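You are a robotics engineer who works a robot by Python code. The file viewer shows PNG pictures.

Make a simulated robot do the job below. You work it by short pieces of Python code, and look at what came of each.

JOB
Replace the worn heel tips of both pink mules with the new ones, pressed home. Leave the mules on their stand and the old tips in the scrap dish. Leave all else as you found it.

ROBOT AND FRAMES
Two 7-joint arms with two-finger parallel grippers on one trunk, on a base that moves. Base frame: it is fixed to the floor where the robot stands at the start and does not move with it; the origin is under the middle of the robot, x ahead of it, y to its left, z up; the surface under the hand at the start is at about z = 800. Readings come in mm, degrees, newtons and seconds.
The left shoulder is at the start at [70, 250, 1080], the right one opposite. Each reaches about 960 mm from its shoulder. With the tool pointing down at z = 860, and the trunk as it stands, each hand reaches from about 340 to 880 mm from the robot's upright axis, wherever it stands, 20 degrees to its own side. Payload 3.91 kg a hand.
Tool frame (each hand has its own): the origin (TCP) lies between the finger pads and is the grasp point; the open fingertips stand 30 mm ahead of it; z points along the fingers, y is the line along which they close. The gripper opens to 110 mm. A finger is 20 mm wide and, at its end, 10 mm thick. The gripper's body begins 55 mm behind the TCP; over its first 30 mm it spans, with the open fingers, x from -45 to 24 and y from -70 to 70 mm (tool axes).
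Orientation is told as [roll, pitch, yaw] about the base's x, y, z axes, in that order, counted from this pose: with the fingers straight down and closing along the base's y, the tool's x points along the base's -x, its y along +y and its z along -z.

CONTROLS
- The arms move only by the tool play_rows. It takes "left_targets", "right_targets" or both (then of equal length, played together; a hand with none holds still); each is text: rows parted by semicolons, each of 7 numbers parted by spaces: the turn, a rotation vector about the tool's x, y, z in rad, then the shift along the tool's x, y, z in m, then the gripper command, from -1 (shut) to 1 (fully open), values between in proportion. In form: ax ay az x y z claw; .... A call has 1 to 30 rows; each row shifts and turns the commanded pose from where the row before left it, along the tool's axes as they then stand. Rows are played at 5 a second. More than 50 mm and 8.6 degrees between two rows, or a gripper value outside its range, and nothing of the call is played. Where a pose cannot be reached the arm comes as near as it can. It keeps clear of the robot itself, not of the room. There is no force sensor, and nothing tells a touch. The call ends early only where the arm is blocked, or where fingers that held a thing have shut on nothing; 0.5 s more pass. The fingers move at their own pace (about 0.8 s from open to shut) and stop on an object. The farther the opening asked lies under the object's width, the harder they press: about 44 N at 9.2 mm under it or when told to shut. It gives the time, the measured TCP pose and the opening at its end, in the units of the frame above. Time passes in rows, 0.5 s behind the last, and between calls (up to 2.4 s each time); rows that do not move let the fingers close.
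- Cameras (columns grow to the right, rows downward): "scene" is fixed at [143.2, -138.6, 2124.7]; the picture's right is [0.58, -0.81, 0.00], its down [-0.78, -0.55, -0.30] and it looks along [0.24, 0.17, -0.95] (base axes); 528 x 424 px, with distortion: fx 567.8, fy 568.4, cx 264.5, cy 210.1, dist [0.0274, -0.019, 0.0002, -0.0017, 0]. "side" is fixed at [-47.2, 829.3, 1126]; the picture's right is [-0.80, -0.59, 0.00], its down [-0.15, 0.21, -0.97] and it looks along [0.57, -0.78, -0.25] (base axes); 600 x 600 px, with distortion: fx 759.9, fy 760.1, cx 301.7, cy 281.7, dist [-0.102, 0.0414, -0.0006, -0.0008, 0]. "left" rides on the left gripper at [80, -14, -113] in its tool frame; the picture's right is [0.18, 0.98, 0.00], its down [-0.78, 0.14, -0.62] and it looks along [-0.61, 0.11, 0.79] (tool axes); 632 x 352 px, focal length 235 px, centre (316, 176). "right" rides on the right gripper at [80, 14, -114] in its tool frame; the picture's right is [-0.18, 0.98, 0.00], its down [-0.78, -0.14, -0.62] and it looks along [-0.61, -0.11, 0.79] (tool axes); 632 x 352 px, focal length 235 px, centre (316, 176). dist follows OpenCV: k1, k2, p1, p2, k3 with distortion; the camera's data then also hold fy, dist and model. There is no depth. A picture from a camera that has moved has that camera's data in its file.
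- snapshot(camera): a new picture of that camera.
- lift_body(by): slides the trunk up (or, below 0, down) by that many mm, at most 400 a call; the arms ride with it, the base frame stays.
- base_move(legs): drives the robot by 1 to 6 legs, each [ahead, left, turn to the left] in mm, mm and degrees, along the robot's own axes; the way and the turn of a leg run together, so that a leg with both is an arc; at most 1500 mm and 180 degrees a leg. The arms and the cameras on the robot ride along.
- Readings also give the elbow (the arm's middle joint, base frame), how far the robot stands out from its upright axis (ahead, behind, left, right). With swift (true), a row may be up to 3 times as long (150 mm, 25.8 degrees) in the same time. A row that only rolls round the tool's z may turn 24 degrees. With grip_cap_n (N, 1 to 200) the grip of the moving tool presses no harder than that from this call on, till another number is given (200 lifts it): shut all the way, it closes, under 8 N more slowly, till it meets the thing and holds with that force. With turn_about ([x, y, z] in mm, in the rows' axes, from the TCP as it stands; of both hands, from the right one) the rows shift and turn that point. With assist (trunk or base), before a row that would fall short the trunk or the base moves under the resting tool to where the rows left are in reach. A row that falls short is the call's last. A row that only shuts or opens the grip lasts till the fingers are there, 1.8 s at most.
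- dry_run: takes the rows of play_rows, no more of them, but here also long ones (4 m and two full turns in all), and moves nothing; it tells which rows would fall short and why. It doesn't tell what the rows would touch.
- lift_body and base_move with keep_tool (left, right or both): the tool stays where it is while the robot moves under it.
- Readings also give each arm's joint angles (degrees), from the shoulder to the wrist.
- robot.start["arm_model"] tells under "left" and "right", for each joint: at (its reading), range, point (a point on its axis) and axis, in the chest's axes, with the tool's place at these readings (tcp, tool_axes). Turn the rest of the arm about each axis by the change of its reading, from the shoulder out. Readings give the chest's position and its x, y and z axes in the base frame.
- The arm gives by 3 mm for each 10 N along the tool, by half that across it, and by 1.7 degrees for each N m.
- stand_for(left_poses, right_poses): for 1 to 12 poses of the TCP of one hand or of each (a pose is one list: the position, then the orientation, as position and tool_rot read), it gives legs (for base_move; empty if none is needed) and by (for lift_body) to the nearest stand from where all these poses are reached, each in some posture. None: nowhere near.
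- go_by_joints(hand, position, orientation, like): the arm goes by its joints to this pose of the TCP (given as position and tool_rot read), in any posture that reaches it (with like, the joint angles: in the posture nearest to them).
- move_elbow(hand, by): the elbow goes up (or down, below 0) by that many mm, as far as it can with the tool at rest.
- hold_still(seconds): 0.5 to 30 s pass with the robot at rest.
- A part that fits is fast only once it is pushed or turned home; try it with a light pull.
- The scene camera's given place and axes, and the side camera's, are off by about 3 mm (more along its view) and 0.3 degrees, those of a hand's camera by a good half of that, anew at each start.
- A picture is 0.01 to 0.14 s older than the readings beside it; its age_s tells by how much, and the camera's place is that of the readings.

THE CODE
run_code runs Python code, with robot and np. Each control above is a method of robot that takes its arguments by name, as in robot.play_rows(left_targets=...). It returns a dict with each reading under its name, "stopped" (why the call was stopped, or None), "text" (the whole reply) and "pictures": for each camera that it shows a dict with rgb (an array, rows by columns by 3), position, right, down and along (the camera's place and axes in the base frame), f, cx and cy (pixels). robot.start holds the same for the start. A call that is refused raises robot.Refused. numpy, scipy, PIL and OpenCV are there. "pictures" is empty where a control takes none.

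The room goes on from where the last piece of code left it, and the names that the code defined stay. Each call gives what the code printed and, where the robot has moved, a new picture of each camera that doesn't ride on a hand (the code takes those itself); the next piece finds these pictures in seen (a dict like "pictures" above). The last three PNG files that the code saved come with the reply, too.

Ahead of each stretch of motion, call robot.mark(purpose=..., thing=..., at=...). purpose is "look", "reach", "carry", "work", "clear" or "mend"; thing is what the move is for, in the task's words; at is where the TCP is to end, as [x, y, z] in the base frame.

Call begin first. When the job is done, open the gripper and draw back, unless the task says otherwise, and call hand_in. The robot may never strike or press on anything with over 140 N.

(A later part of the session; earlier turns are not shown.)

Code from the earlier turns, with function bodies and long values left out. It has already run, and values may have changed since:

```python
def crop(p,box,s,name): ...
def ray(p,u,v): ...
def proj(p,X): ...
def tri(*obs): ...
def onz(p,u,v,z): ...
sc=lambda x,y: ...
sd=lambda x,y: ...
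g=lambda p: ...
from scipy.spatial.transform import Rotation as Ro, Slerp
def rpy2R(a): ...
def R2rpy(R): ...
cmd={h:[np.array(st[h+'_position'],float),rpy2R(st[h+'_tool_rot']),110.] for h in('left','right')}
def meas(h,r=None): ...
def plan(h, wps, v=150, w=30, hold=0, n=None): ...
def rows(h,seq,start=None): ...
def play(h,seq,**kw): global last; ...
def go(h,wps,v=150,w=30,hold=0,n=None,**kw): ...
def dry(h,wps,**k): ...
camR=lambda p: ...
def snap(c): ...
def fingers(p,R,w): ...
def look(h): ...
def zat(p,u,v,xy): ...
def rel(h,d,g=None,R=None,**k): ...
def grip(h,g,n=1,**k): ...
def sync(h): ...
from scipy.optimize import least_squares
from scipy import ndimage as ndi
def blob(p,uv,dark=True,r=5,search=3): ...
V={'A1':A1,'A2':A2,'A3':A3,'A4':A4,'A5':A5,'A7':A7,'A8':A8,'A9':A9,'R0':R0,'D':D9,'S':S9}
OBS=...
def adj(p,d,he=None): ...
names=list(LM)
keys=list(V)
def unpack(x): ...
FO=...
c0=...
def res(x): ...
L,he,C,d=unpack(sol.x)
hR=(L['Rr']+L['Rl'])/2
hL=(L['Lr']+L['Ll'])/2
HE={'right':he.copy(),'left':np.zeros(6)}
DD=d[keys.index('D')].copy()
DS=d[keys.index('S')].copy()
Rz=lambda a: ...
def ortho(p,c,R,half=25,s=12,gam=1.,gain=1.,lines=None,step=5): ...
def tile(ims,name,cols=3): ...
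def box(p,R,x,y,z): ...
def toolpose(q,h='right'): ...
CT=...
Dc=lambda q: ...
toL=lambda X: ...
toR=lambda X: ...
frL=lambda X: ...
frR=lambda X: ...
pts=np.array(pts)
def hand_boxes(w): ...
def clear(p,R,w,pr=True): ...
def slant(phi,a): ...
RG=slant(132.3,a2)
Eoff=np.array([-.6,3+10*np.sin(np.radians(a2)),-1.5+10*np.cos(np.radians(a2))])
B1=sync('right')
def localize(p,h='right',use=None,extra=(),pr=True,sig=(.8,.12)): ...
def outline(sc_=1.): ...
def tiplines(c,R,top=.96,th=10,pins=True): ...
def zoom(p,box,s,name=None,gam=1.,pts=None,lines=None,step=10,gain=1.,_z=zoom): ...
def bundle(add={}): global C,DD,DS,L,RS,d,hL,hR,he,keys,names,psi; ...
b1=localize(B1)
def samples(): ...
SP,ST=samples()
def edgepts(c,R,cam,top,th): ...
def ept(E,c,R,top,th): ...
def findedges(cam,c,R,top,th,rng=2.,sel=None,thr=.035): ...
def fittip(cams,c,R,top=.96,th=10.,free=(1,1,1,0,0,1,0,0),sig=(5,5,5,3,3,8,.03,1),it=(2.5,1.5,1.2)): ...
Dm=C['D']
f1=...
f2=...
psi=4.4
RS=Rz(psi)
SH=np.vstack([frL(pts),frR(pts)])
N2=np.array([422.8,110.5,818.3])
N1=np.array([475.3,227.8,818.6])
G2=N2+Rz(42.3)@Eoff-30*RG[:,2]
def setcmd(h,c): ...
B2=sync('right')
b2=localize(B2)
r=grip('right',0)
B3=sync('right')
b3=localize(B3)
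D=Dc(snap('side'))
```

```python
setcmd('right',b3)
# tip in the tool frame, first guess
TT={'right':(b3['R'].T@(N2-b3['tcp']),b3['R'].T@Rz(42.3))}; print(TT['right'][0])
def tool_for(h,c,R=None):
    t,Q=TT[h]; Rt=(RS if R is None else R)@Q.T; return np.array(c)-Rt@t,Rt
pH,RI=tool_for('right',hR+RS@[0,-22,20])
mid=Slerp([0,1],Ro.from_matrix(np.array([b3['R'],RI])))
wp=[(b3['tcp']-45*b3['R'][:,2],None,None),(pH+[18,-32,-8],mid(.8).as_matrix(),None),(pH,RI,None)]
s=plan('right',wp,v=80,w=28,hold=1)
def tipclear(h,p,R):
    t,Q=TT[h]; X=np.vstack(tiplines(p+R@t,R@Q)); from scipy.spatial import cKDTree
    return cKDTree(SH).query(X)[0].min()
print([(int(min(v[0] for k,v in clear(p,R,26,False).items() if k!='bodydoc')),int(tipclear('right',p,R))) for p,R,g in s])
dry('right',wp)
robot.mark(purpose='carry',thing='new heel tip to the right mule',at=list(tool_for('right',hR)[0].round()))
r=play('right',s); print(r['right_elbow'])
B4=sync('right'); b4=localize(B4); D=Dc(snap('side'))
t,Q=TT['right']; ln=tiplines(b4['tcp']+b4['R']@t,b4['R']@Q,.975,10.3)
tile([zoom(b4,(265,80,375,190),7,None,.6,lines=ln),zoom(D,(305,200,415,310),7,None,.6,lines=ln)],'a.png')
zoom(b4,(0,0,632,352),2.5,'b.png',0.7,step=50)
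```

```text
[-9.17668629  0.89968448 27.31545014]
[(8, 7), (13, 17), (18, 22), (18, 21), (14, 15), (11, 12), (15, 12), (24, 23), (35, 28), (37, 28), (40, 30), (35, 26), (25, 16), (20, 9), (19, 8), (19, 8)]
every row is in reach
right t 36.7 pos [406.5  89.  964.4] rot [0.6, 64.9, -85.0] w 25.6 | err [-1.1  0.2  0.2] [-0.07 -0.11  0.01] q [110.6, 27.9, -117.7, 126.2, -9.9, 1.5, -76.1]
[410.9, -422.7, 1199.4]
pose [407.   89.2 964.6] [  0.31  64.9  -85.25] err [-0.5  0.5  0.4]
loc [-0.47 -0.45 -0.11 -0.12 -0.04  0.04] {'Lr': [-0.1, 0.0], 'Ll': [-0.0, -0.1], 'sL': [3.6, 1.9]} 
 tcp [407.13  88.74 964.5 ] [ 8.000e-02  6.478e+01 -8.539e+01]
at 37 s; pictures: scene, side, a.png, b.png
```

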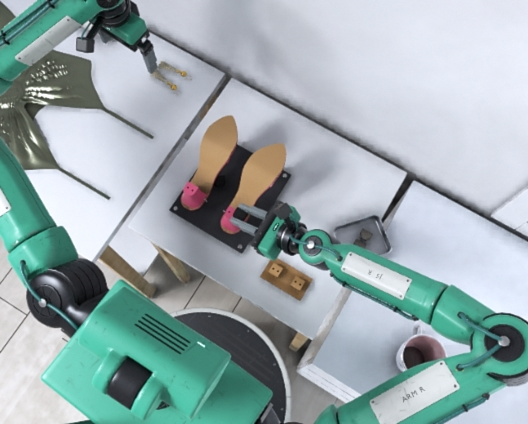

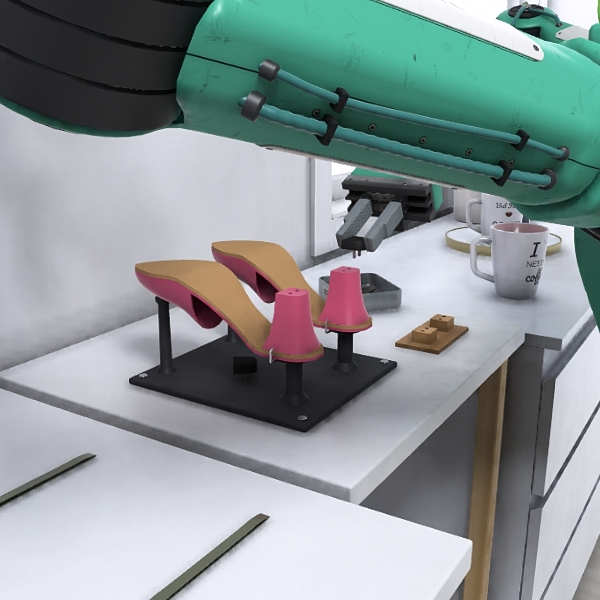

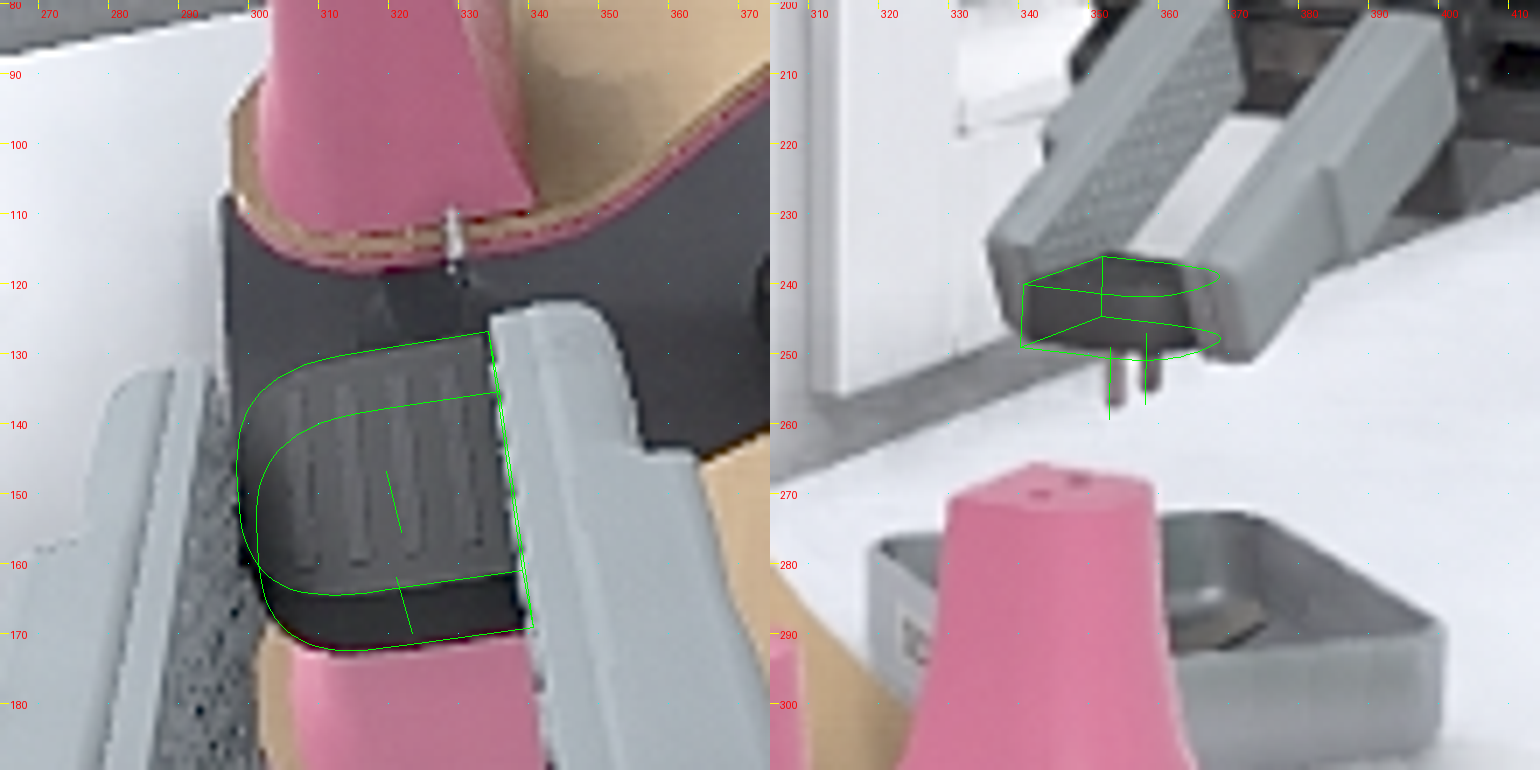

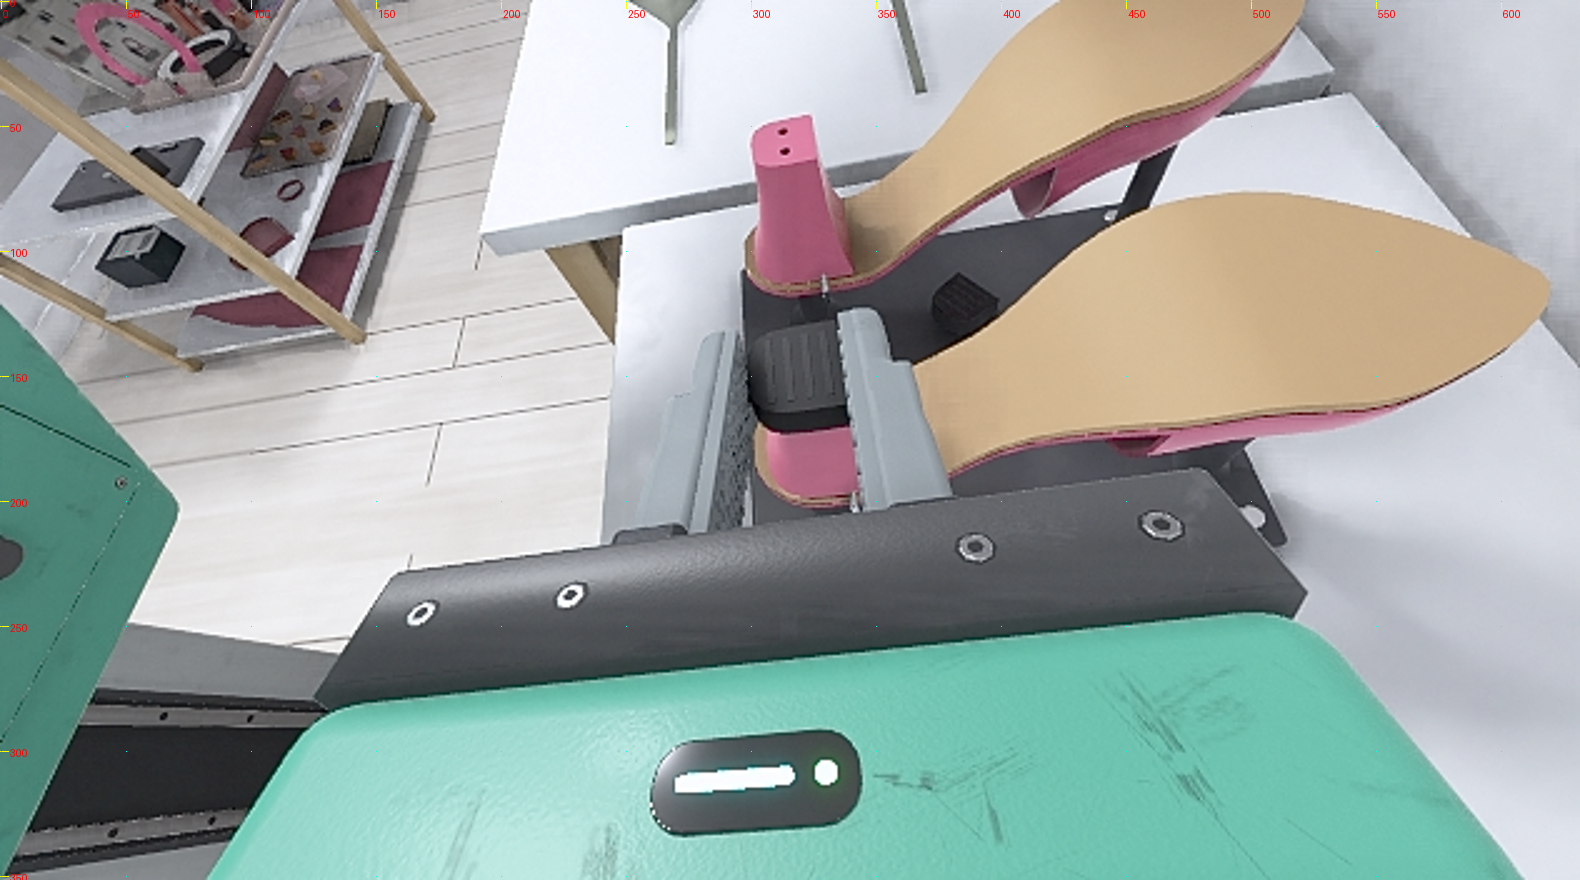

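```python
b4=localize(B4,use=['Lr','Ll'])
print(tri((b4,443.8,86.5),(C['D'],143,374.3)), L['sL']+(L['fR']-L['sR']))
c_=b4['tcp']+b4['R']@t; R_=b4['R']@Q; print(c_,Ro.from_matrix(R_).as_euler('xyz',degrees=True))
fa=fittip([(b4,lambda p,u:p[0]<11.5 and (p[0]>-10 or p[1]<-6)),(D,lambda p,u:341<u[0]<362 and p[0]<11.5)],c_,R_,.975,10.3,free=(1,1,1,1,1,1,1,1),sig=(.5,3,3,1,2,3,.02,.5))
fb=fittip([(b4,lambda p,u:True),(D,lambda p,u:341<u[0]<362 and p[0]<11.5)],c_,R_,.975,10.3,free=(1,1,1,1,1,1,1,1),sig=(2,3,3,1,2,3,.02,.5))
tile([zoom(b4,(290,120,350,180),12,None,.6,lines=tiplines(*fb)),zoom(D,(325,220,385,280),12,None,.6,lines=tiplines(*fb)),ortho(b4,fb[0]+[0,0,fb[3]],fb[1],20,18,.6,1.3,lines=[outline(fb[2])]),zoom(D,(335,238,375,278),18,None,.8,step=5)],'a.png',2)
g=D['rgb'].astype(float).mean(2); np.set_printoptions(linewidth=200,suppress=True); print(np.arange(349,364)); print(g[246:261,349:364].round())
```

```text
loc [-0.39 -0.4  -0.45 -0.06  0.02  0.03] {'Lr': [-0.1, 0.1], 'Ll': [0.0, -0.0]} 
 tcp [407.09  88.92 964.24] [-4.000e-02  6.484e+01 -8.551e+01]
(array([570.2, 292.1, 809.5]), [0.9, 0.9]) [569.6180518  291.83131153 809.35657063]
[406.34240753 109.74271745 944.31643583] [-0.14537625  0.16583486  4.47847908]
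tip [406.59 108.93 944.99] [ 1.14 -0.92  3.85] top 0.939 th 10.9 n [48, 38] med 0.12
tip [406.44 108.78 945.12] [ 0.38 -0.23  4.26] top 0.95 th 10.77 n [67, 37] med 0.16
[349 350 351 352 353 354 355 356 357 358 359 360 361 362 363]
[[ 29.  31.  31.  32.  33.  34.  35.  36.  39.  42.  41.  38.  37.  32.  29.]
 [ 30.  29.  30.  31.  32.  32.  34.  35.  37.  39.  38.  36.  33.  29.  28.]
 [ 26.  27.  27.  28.  30.  31.  32.  34.  36.  36.  37.  35.  32.  27.  24.]
 [ 30.  22.  23.  24.  26.  27.  24.  28.  28.  30.  32.  27.  26.  21.  22.]
 [ 92.  85.  80.  82.  72.  49.  48. 106.  86.  29.  29.  34. 101. 112. 142.]
 [ 82.  92. 100. 109.  87.  78. 126. 238. 200.  53.  60.  71. 203. 220. 219.]
 [109. 148. 171. 156.  83.  75. 113. 232. 192.  58.  57.  73. 207. 219. 218.]
 [175. 185. 196. 155.  83.  81. 112. 224. 179.  70.  48.  76. 216. 222. 217.]
 [182. 188. 199. 168.  85.  81. 116. 218. 166.  60.  41.  79. 216. 222. 219.]
 [189. 194. 202. 169.  92.  82. 117. 215. 196.  62.  50. 123. 227. 225. 225.]
 [197. 201. 207. 176.  93.  79. 115. 212. 235. 199. 175. 224. 232. 226. 226.]
 [209. 211. 220. 196.  71.  68. 123. 224. 229. 231. 229. 229. 226. 223. 223.]
 [207. 208. 210. 220. 169. 154. 205. 228. 223. 226. 225. 227. 224. 226. 225.]
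 [217. 216. 216. 227. 226. 226. 226. 225. 222. 224. 224. 225. 224. 224. 224.]
 [215. 215. 212. 216. 224. 222. 221. 222. 221. 223. 222. 224. 224. 224. 224.]]
at 37 s; pictures: a.png
```

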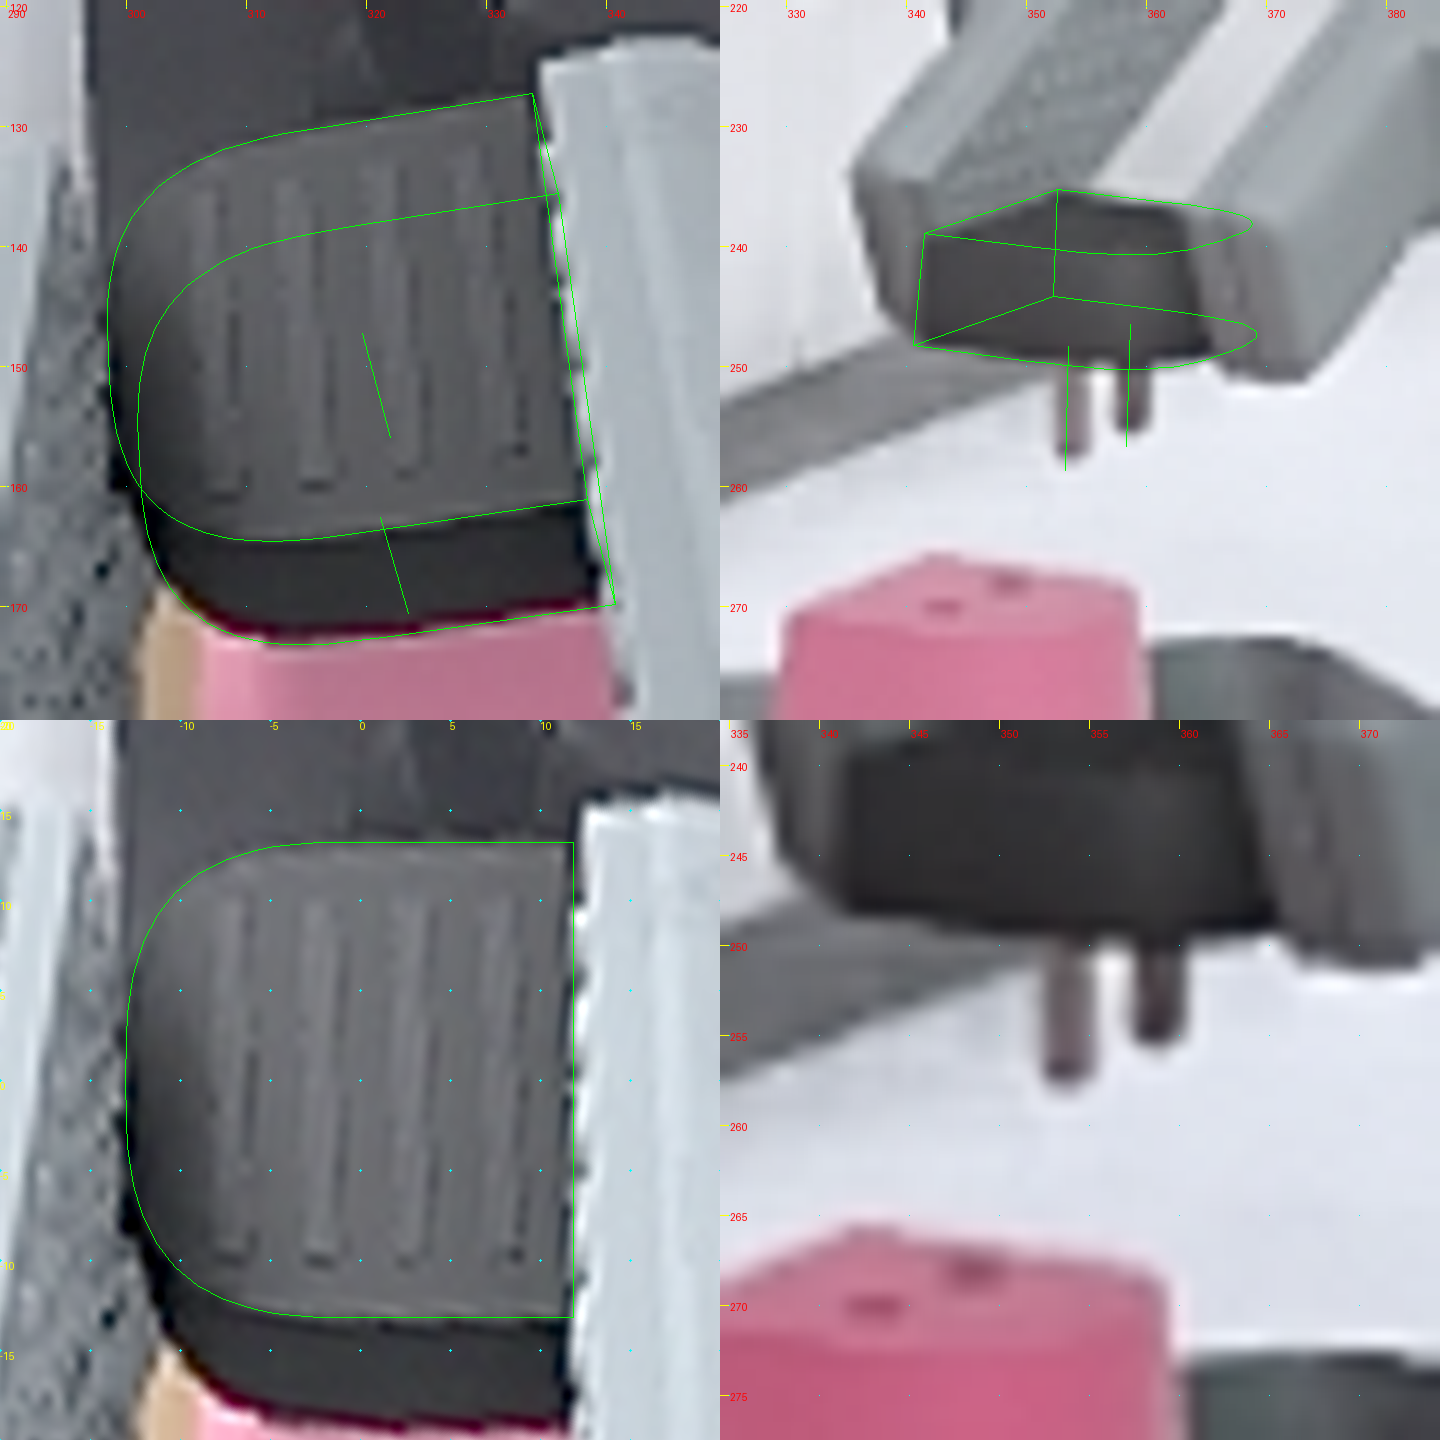

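```python
L['fL']=np.array([569.9,292,809.5])
def settip(h,cam,c,R): TT[h]=(cam['R'].T@(np.array(c)-cam['tcp']),cam['R'].T@R)
eul=lambda *a:Ro.from_euler('xyz',a,degrees=True).as_matrix()
settip('right',b4,[406.3,108.6,945.1],eul(.5,-.3,3.9)); setcmd('right',b4)
pH,RI=tool_for('right',hR+[0,0,14])
r=go('right',[(pH+[0,0,3],RI,None),(pH,RI,None)],v=30,hold=1)
B5=sync('right'); b5=localize(B5,use=['Lr','Ll','fL']); D=Dc(snap('side'))
def tipnow(h,cam):
    t,Q=TT[h]; return cam['tcp']+cam['R']@t,cam['R']@Q
c_,R_=tipnow('right',b5); print(RS.T@(c_-hR),Ro.from_matrix(RS.T@R_).as_euler('xyz',degrees=True))
def holes(hc): 
    a=np.linspace(0,2*np.pi,25); return [np.c_[2.1*np.cos(a),6.25*s+2.1*np.sin(a),0*a]@RS.T+hc for s in(1,-1)]+[np.c_[outline(),np.zeros(44)]@RS.T+hc]
tile([zoom(b5,(290,130,350,190),12,None,.7,lines=tiplines(c_,R_,.95,10.7)+holes(hR)),zoom(b5,(290,130,350,190),12,None,.7),zoom(D,(325,242,365,282),18,None,.8,step=5,lines=tiplines(c_,R_,.95,10.7)+holes(hR)),zoom(D,(325,242,365,282),18,None,.8,step=5)],'a.png',2)
print(np.arange(338,354)); print(D['rgb'][257:273,338:354,0])
```

```text
right t 38.2 pos [404.  111.3 957.8] rot [0.1, 64.8, -85.3] w 25.6 | err [-2.3 -0.8  0.2] [ 0.49 -0.32 -0.42] q [109.5, 24.1, -117.1, 124.4, -9.7, -0.5, -75.4]
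pose [404.9 111.5 958.2] [ -0.02  64.78 -85.44] err [-1.3 -0.6  0.6]
loc [ 0.14  0.16 -0.79 -0.05  0.1   0.  ] {'Lr': [0.0, -0.0], 'Ll': [0.1, -0.0], 'fL': [-0.4, 0.1]} 
 tcp [405.82 111.7  957.8 ] [ -0.37  64.72 -85.79]
[-0.24514211 -0.23354891 14.31845547] [ 0.38122388 -0.15764561 -0.47830951]
[338 339 340 341 342 343 344 345 346 347 348 349 350 351 352 353]
[[ 26  27  28  29  29  33  32  34  35  37  38  37  34  32  29  26]
 [ 29  18  20  21  24  27  29  28  30  32  35  35  33  27  21  18]
 [117  77  73  68  46  31  30  30  53  45  30  33  27  43  37  50]
 [223 226 224 208 125  60  64  83 177 121  31  36  53 150 150 182]
 [212 214 217 218 133  70  96 118 255 170  40  44  75 225 229 224]
 [209 211 214 216 138  79  86 112 255 168  42  43  71 219 220 212]
 [208 209 213 215 140  87  83 109 252 161  40  40  70 214 216 209]
 [212 211 214 218 141  86  84 110 245 162  41  32  68 209 211 207]
 [209 210 212 214 140  87  88 114 243 200  90  50 156 209 204 205]
 [215 208 202 180 112  85  94 108 192 171 158 151 185 192 198 198]
 [189 163 140 131 103  83  98 107 118 110 100 106 113 137 166 168]
 [128 130 131 128 114  93  99 105 113  96  72  73  91 114 119 119]
 [132 131 130 127 117 110 109 103 106  99  89  92 101 120 123 124]
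 [134 133 130 128 109  96  89 102 103 110 120 123 123 125 129 134]
 [140 136 134 136 131 127 117 123 119 120 121 122 120 123 131 134]
 [168 163 161 156 154 151 141 130 128 126 127 128 128 133 136 146]]
at 38 s; pictures: scene, side, a.png
```

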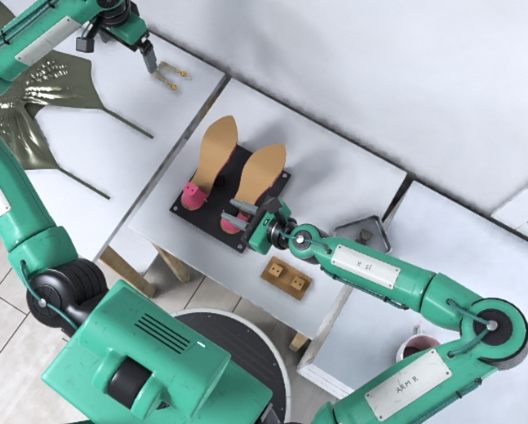

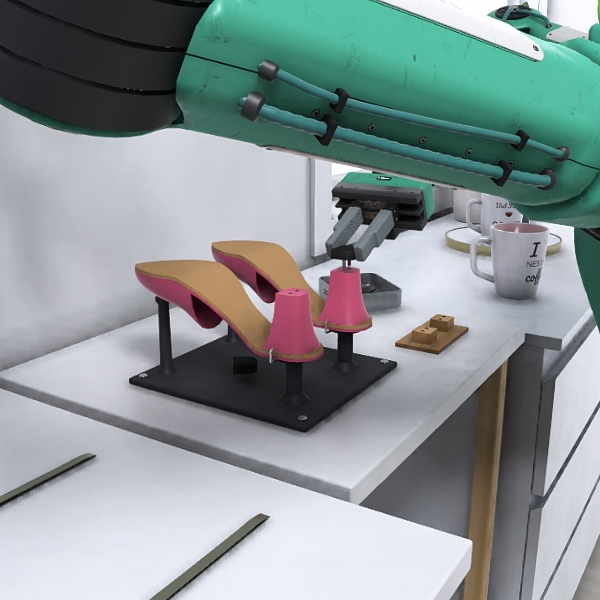

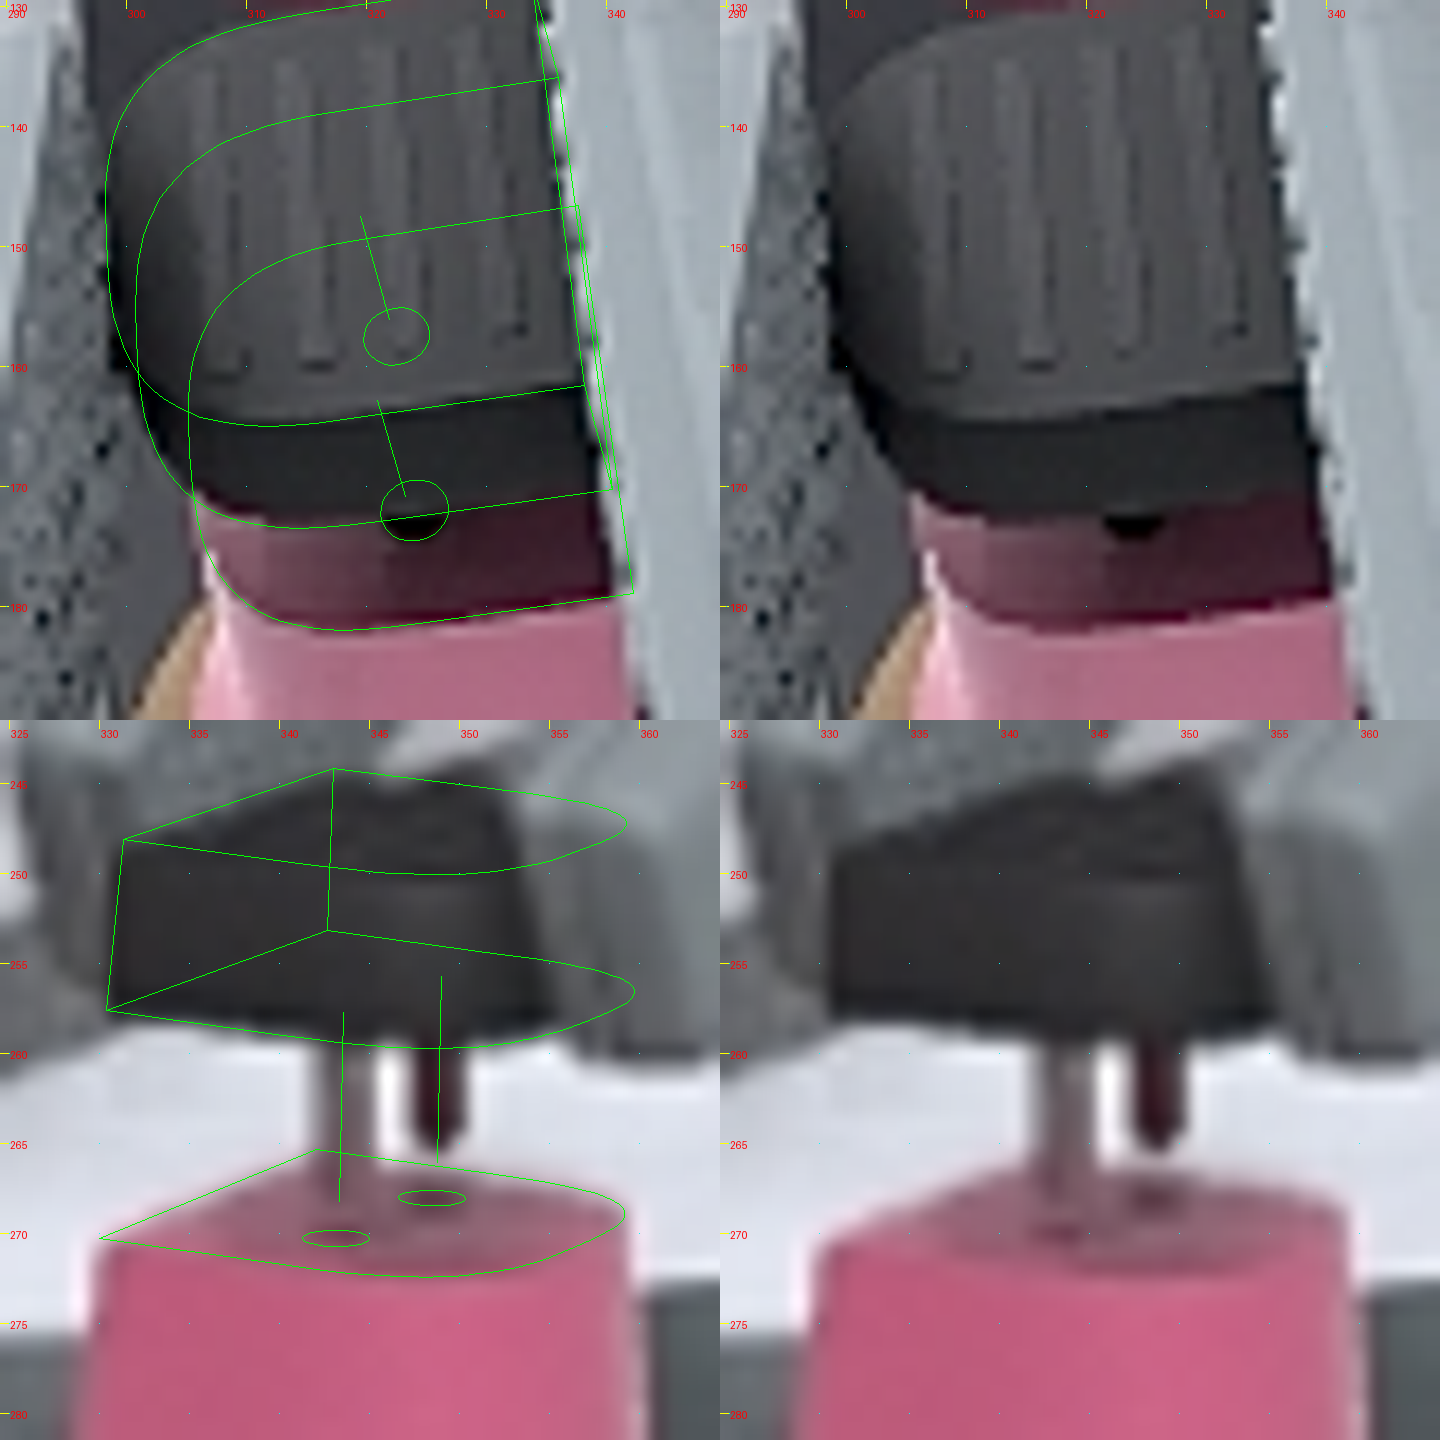

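```python
setcmd('right',b5)
robot.mark(purpose='work',thing='new heel tip into the right heel',at=list(tool_for('right',hR)[0].round()))
pH,RI=tool_for('right',hR+[0,0,5.5])
r=go('right',[(pH,RI,None)],v=9,hold=1)
def check(h,hc,use,dbox,name='a.png',hbox=(290,120,350,180)):
    B=sync(h); b=localize(B,h,use=use); D=Dc(snap('side')); c_,R_=tipnow(h,b)
    print('tip rel',(RS.T@(c_-hc)).round(2),Ro.from_matrix(RS.T@R_).as_euler('xyz',degrees=True).round(2))
    ln=tiplines(c_,R_,.95,10.7)+holes(hc)
    tile([zoom(b,hbox,12,None,.7,lines=ln),zoom(b,hbox,12,None,.7),zoom(D,dbox,18,None,.8,step=5,lines=ln),zoom(D,dbox,18,None,.8,step=5)],name,2)
    return b,D
b6,D=check('right',hR,['Lr','Ll','fL'],(325,242,365,282))
```

```text
right t 39.9 pos [406.4 111.4 951. ] rot [-0.1, 64.1, -84.7] w 25.6 | err [ 0.1 -0.7  1.9] [-0.21 -0.3   0.37] q [109.0, 23.7, -117.4, 123.6, -10.2, 0.8, -75.7]
pose [406.4 111.5 951.3] [ -0.33  64.14 -84.87] err [ 0.1 -0.6  2.2]
loc [ 0.22  0.24 -0.56 -0.04  0.1  -0.  ] {'Lr': [0.1, 0.0], 'Ll': [-0.0, -0.1], 'fL': [-0.3, 0.1]} 
 tcp [406.35 111.72 951.1 ] [ -0.79  64.15 -85.25]
tip rel [-0.1  -0.43  7.42] [-0.19  0.02  0.44]
at 40 s; pictures: scene, side, a.png
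```

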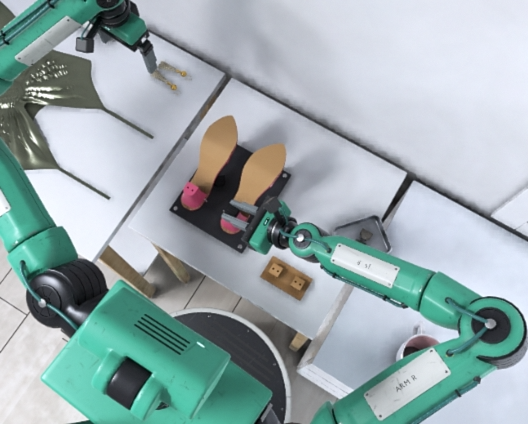

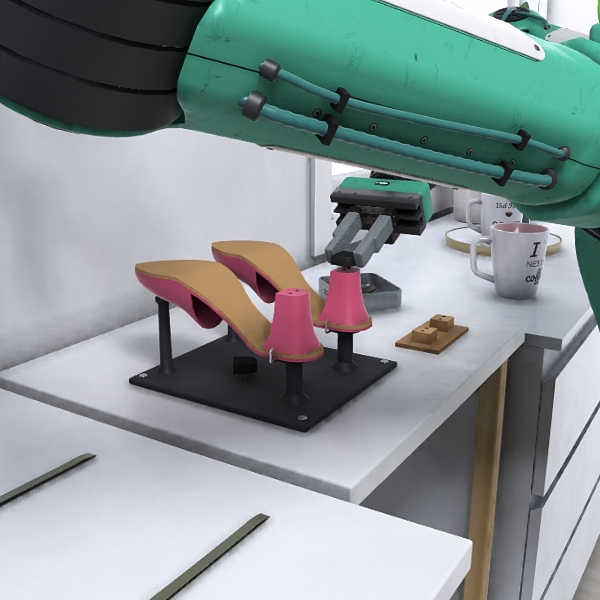

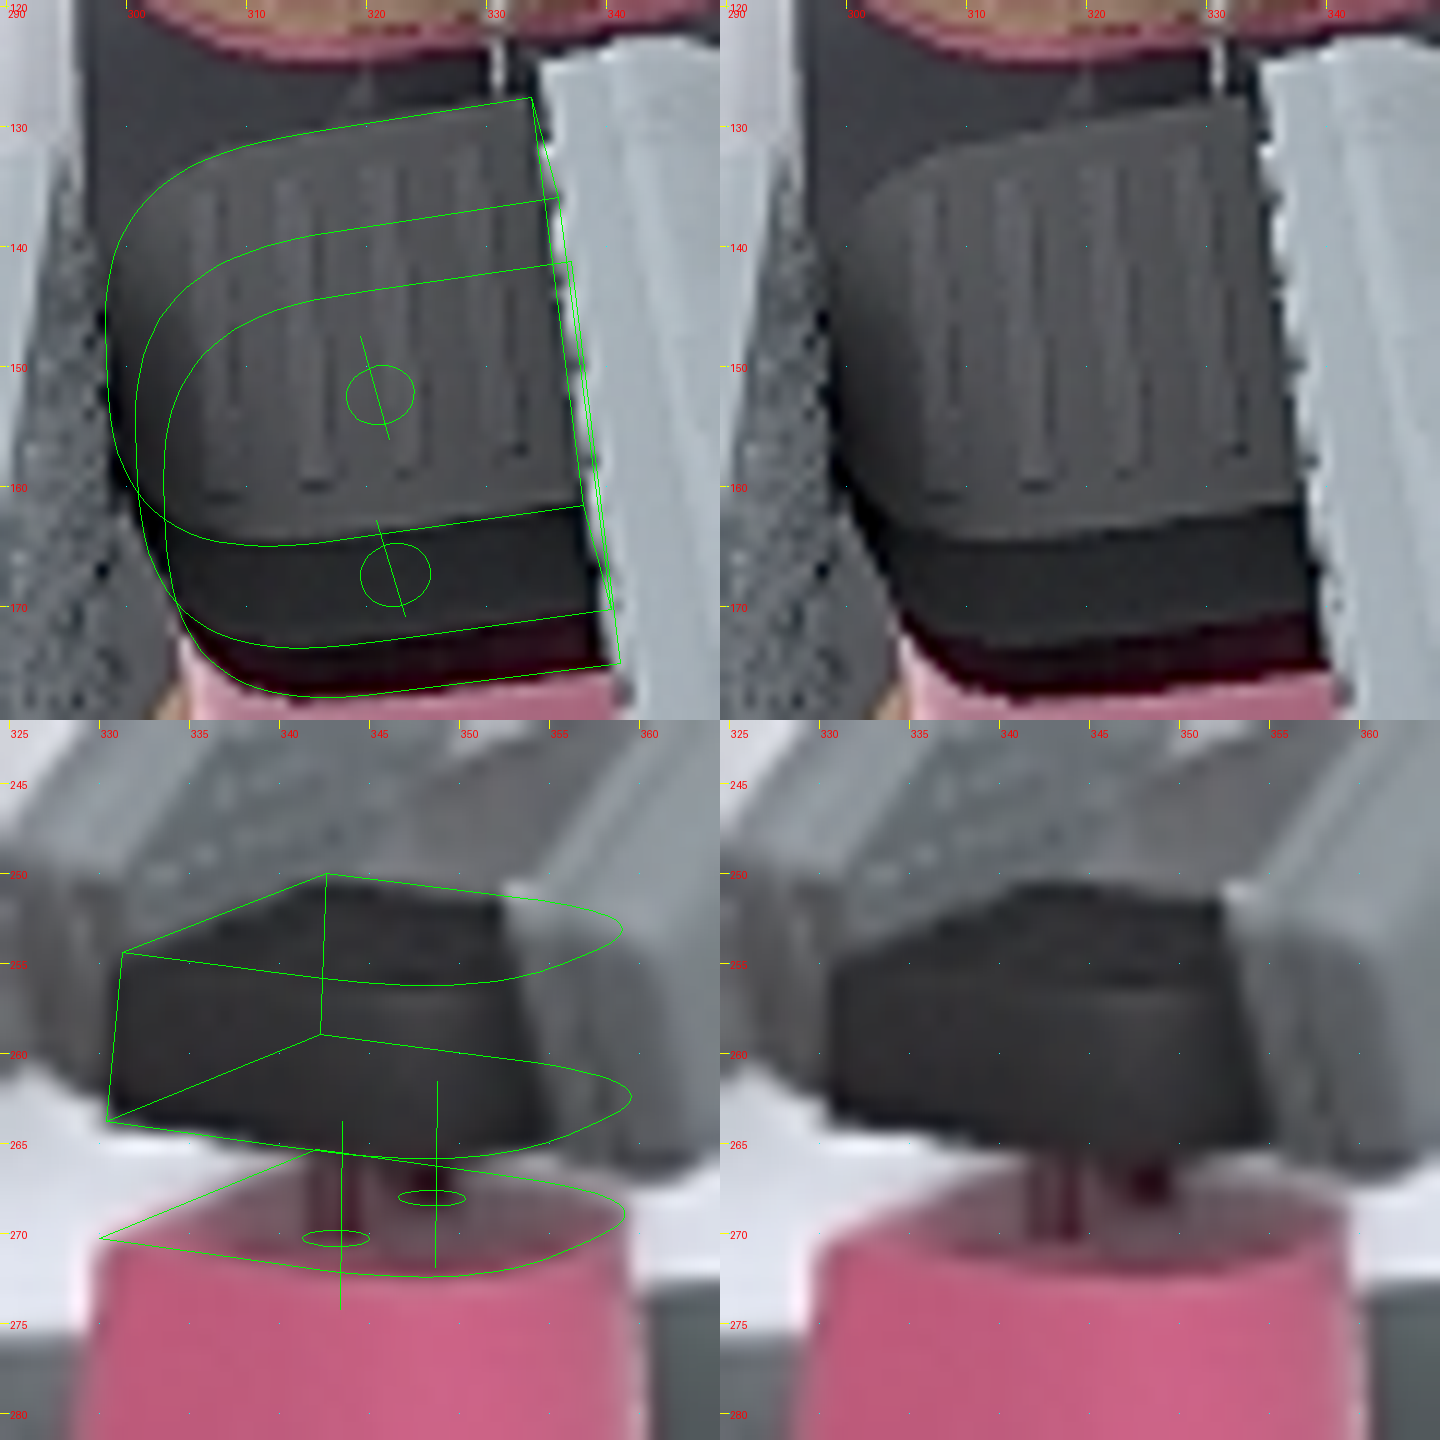

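```python
setcmd('right',b6)
r=go('right',[(b6['tcp']+[0,0.2,-6],None,None)],v=8,hold=1)
b7,D=check('right',hR,['Lr','Ll','fL'],(325,242,365,282))
```

```text
right t 41.2 pos [405.5 112.1 947. ] rot [-0.3, 64.8, -85.0] w 25.6 | err [-0.8  0.2  1.9] [ 0.66 -0.16 -0.19] q [107.8, 23.9, -117.2, 123.6, -10.7, 0.2, -76.0]
pose [405.6 112.  947.1] [ -0.44  64.75 -85.14] err [-0.8  0.   2. ]
loc [ 0.76  0.38 -0.09 -0.02  0.08 -0.07] {'Lr': [0.0, 0.0], 'Ll': [0.1, -0.1], 'fL': [-0.2, 0.2]} 
 tcp [406.27 112.19 947.09] [ -0.76  64.68 -85.52]
tip rel [-0.03  0.22  3.6 ] [0.34 0.01 0.14]
at 41 s; pictures: scene, side, a.png
```

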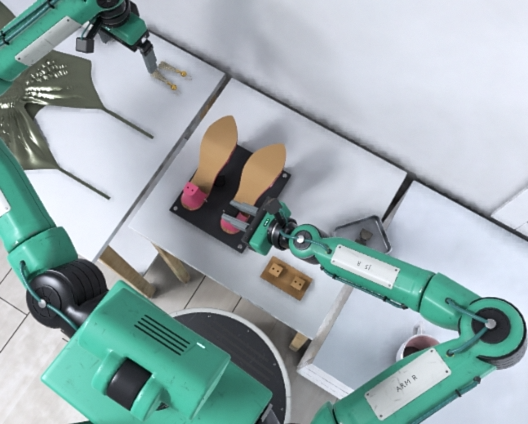

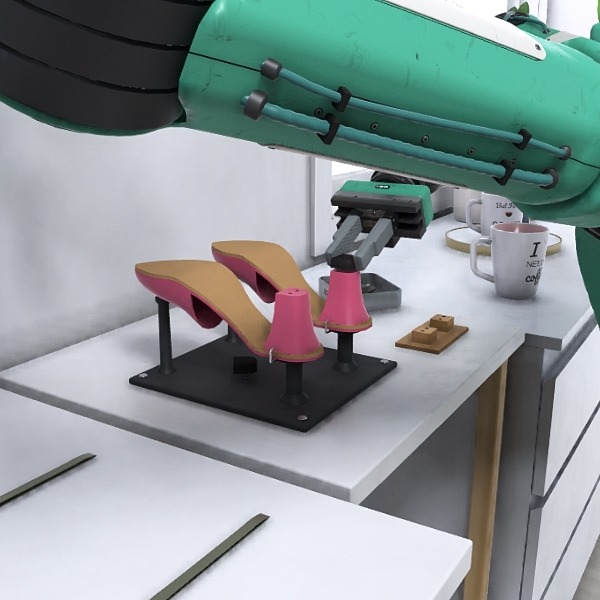

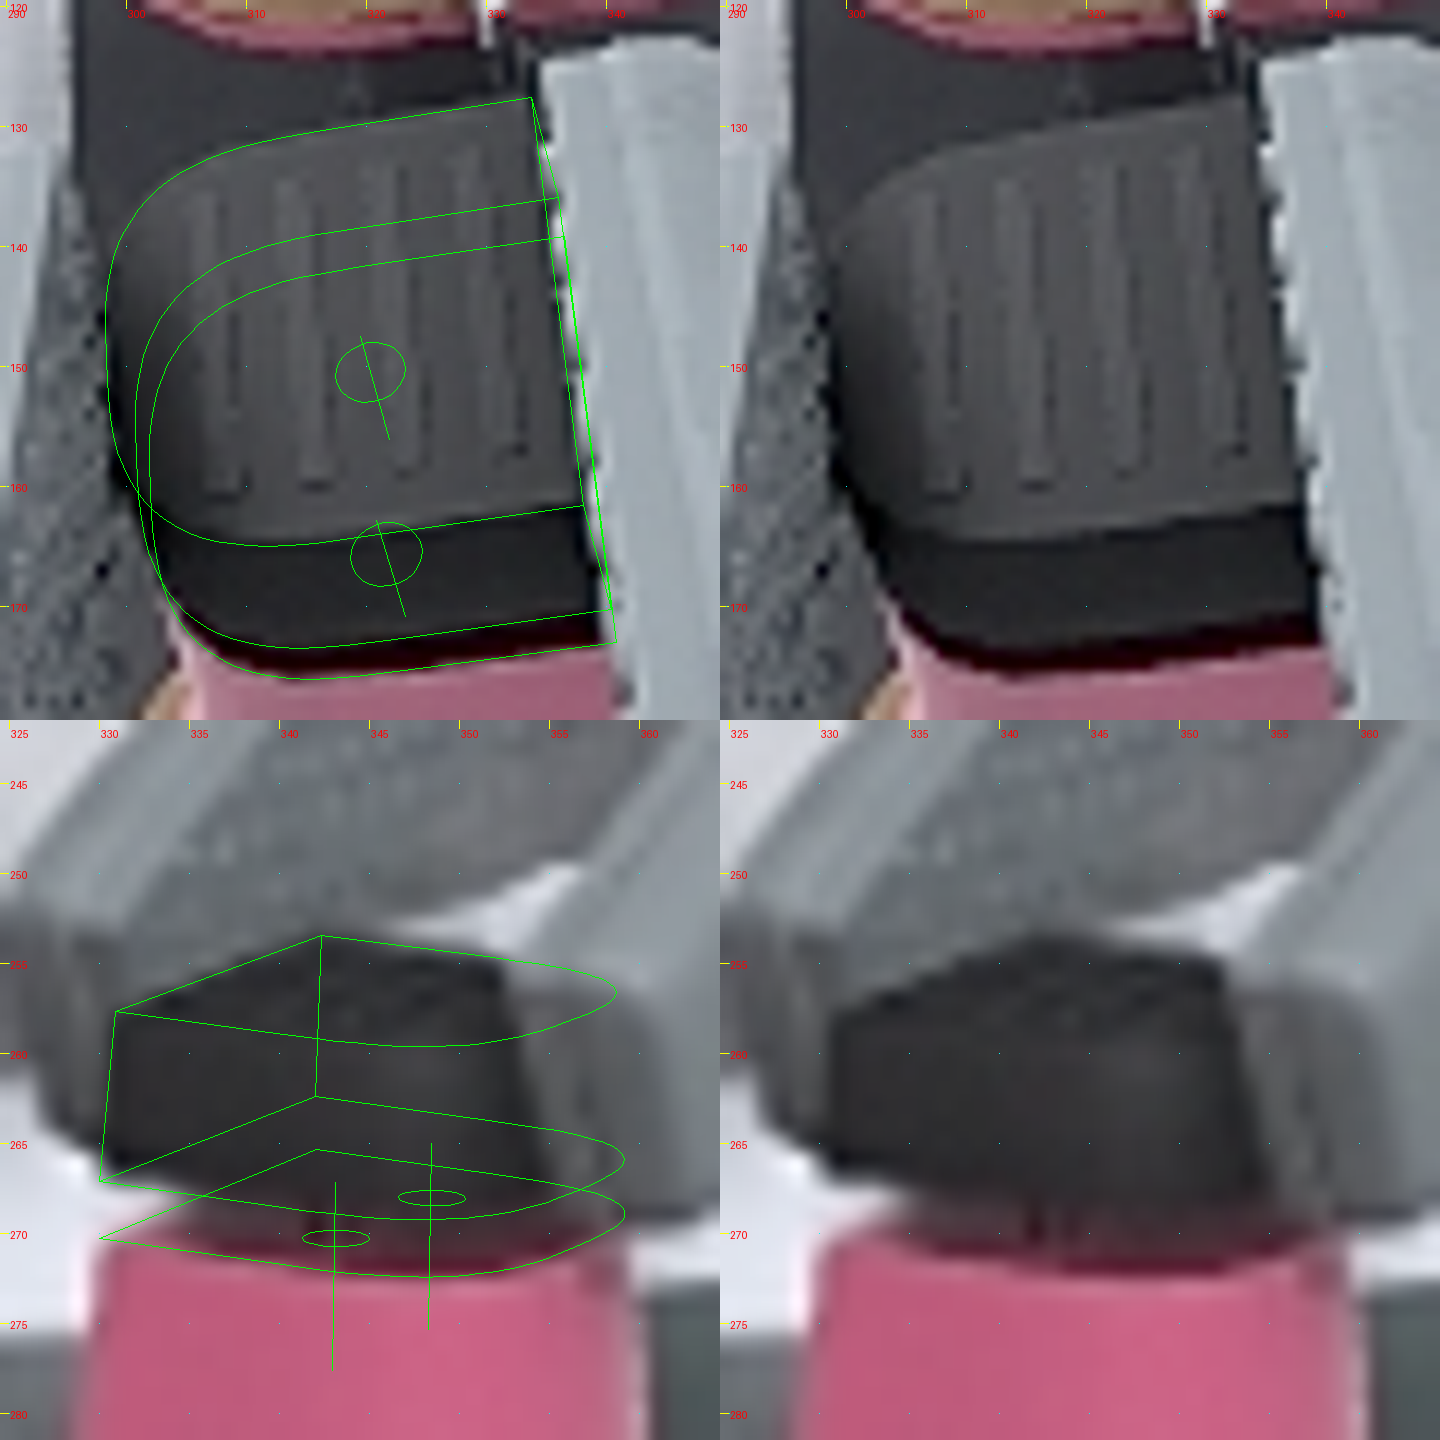

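```python
setcmd('right',b7); cmd['right'][0]=cmd['right'][0]+[0,0,-3.5]
robot.mark(purpose='clear',thing='new heel tip on the right mule',at=list(b7['tcp'].round()))
r=play('right',[(b7['tcp'],b7['R'],0),(b7['tcp'],b7['R'],40)])
B=sync('right'); b8=localize(B,use=['Lr','Ll','fL']); setcmd('right',b8)
RP=slant(psi+90,90)
def byE(E,R): return np.array(E,float)-30*R[:,2]
cR_=hR+RS@[-.5,0,0]
R1=slant(psi+96,30); R2=slant(psi+94,70)
wp=[(byE(cR_+[0,2,36],R1),R1,40),(byE(cR_+[0,0,36],R2),R2,0),(byE(cR_+[0,0,22],RP),RP,0)]
dry('right',wp+[(byE(cR_+[0,0,-5],RP),RP,0)])
robot.mark(purpose='reach',thing='top of the new heel tip on the right mule',at=list(wp[-1][0].round()))
r=go('right',wp,v=45,w=30,hold=1); print(r['right_elbow'])
B=sync('right'); b9=localize(B); D=Dc(snap('side'))
print('end rel',RS.T@(b9['tcp']+30*b9['R'][:,2]-hR))
zoom(b9,(0,0,632,352),2.5,'b.png',0.7,step=50)
zoom(D,(315,225,375,285),14,'a.png',.8,step=5,lines=holes(hR))
```

```text
right t 42.0 pos [406.5 112.1 946.6] rot [-0.8, 64.1, -85.6] w 40.3 | err [ 0.2 -0.1 -0.5] [-0.58 -0.03 -0.04] q [108.6, 23.5, -117.7, 123.5, -10.4, 0.3, -75.6]
pose [406.6 111.9 946.8] [ -1.02  64.02 -85.74] err [ 0.3 -0.2 -0.3]
loc [ 0.78  0.42 -0.48 -0.03  0.09 -0.04] {'Lr': [0.0, 0.1], 'Ll': [0.1, -0.1], 'fL': [-0.4, 0.1]} 
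 tcp [407.33 112.17 946.6 ] [ -1.46  63.93 -86.12]
every row is in reach
right t 47.0 pos [404.2 132.2 977.9] rot [0.3, 0.3, -85.4] w 0.0 | err [-0.5  0.6  1.6] [ 0.32 -0.28  0.2 ] q [130.0, -3.9, -111.9, 103.3, -52.1, 61.8, -5.0]
[379.3, -204.7, 1333.0]
pose [404.1 131.4 977.2] [  0.23   0.29 -85.47] err [-0.6 -0.1  0.9]
loc [0. 0. 0. 0. 0. 0.] {} 
 tcp [403.94 130.63 976.48] [  0.15   0.27 -85.55]
end rel [-1.25070686 -0.71888605 22.18257913]
at 47 s; pictures: scene, side, b.png, a.png
```

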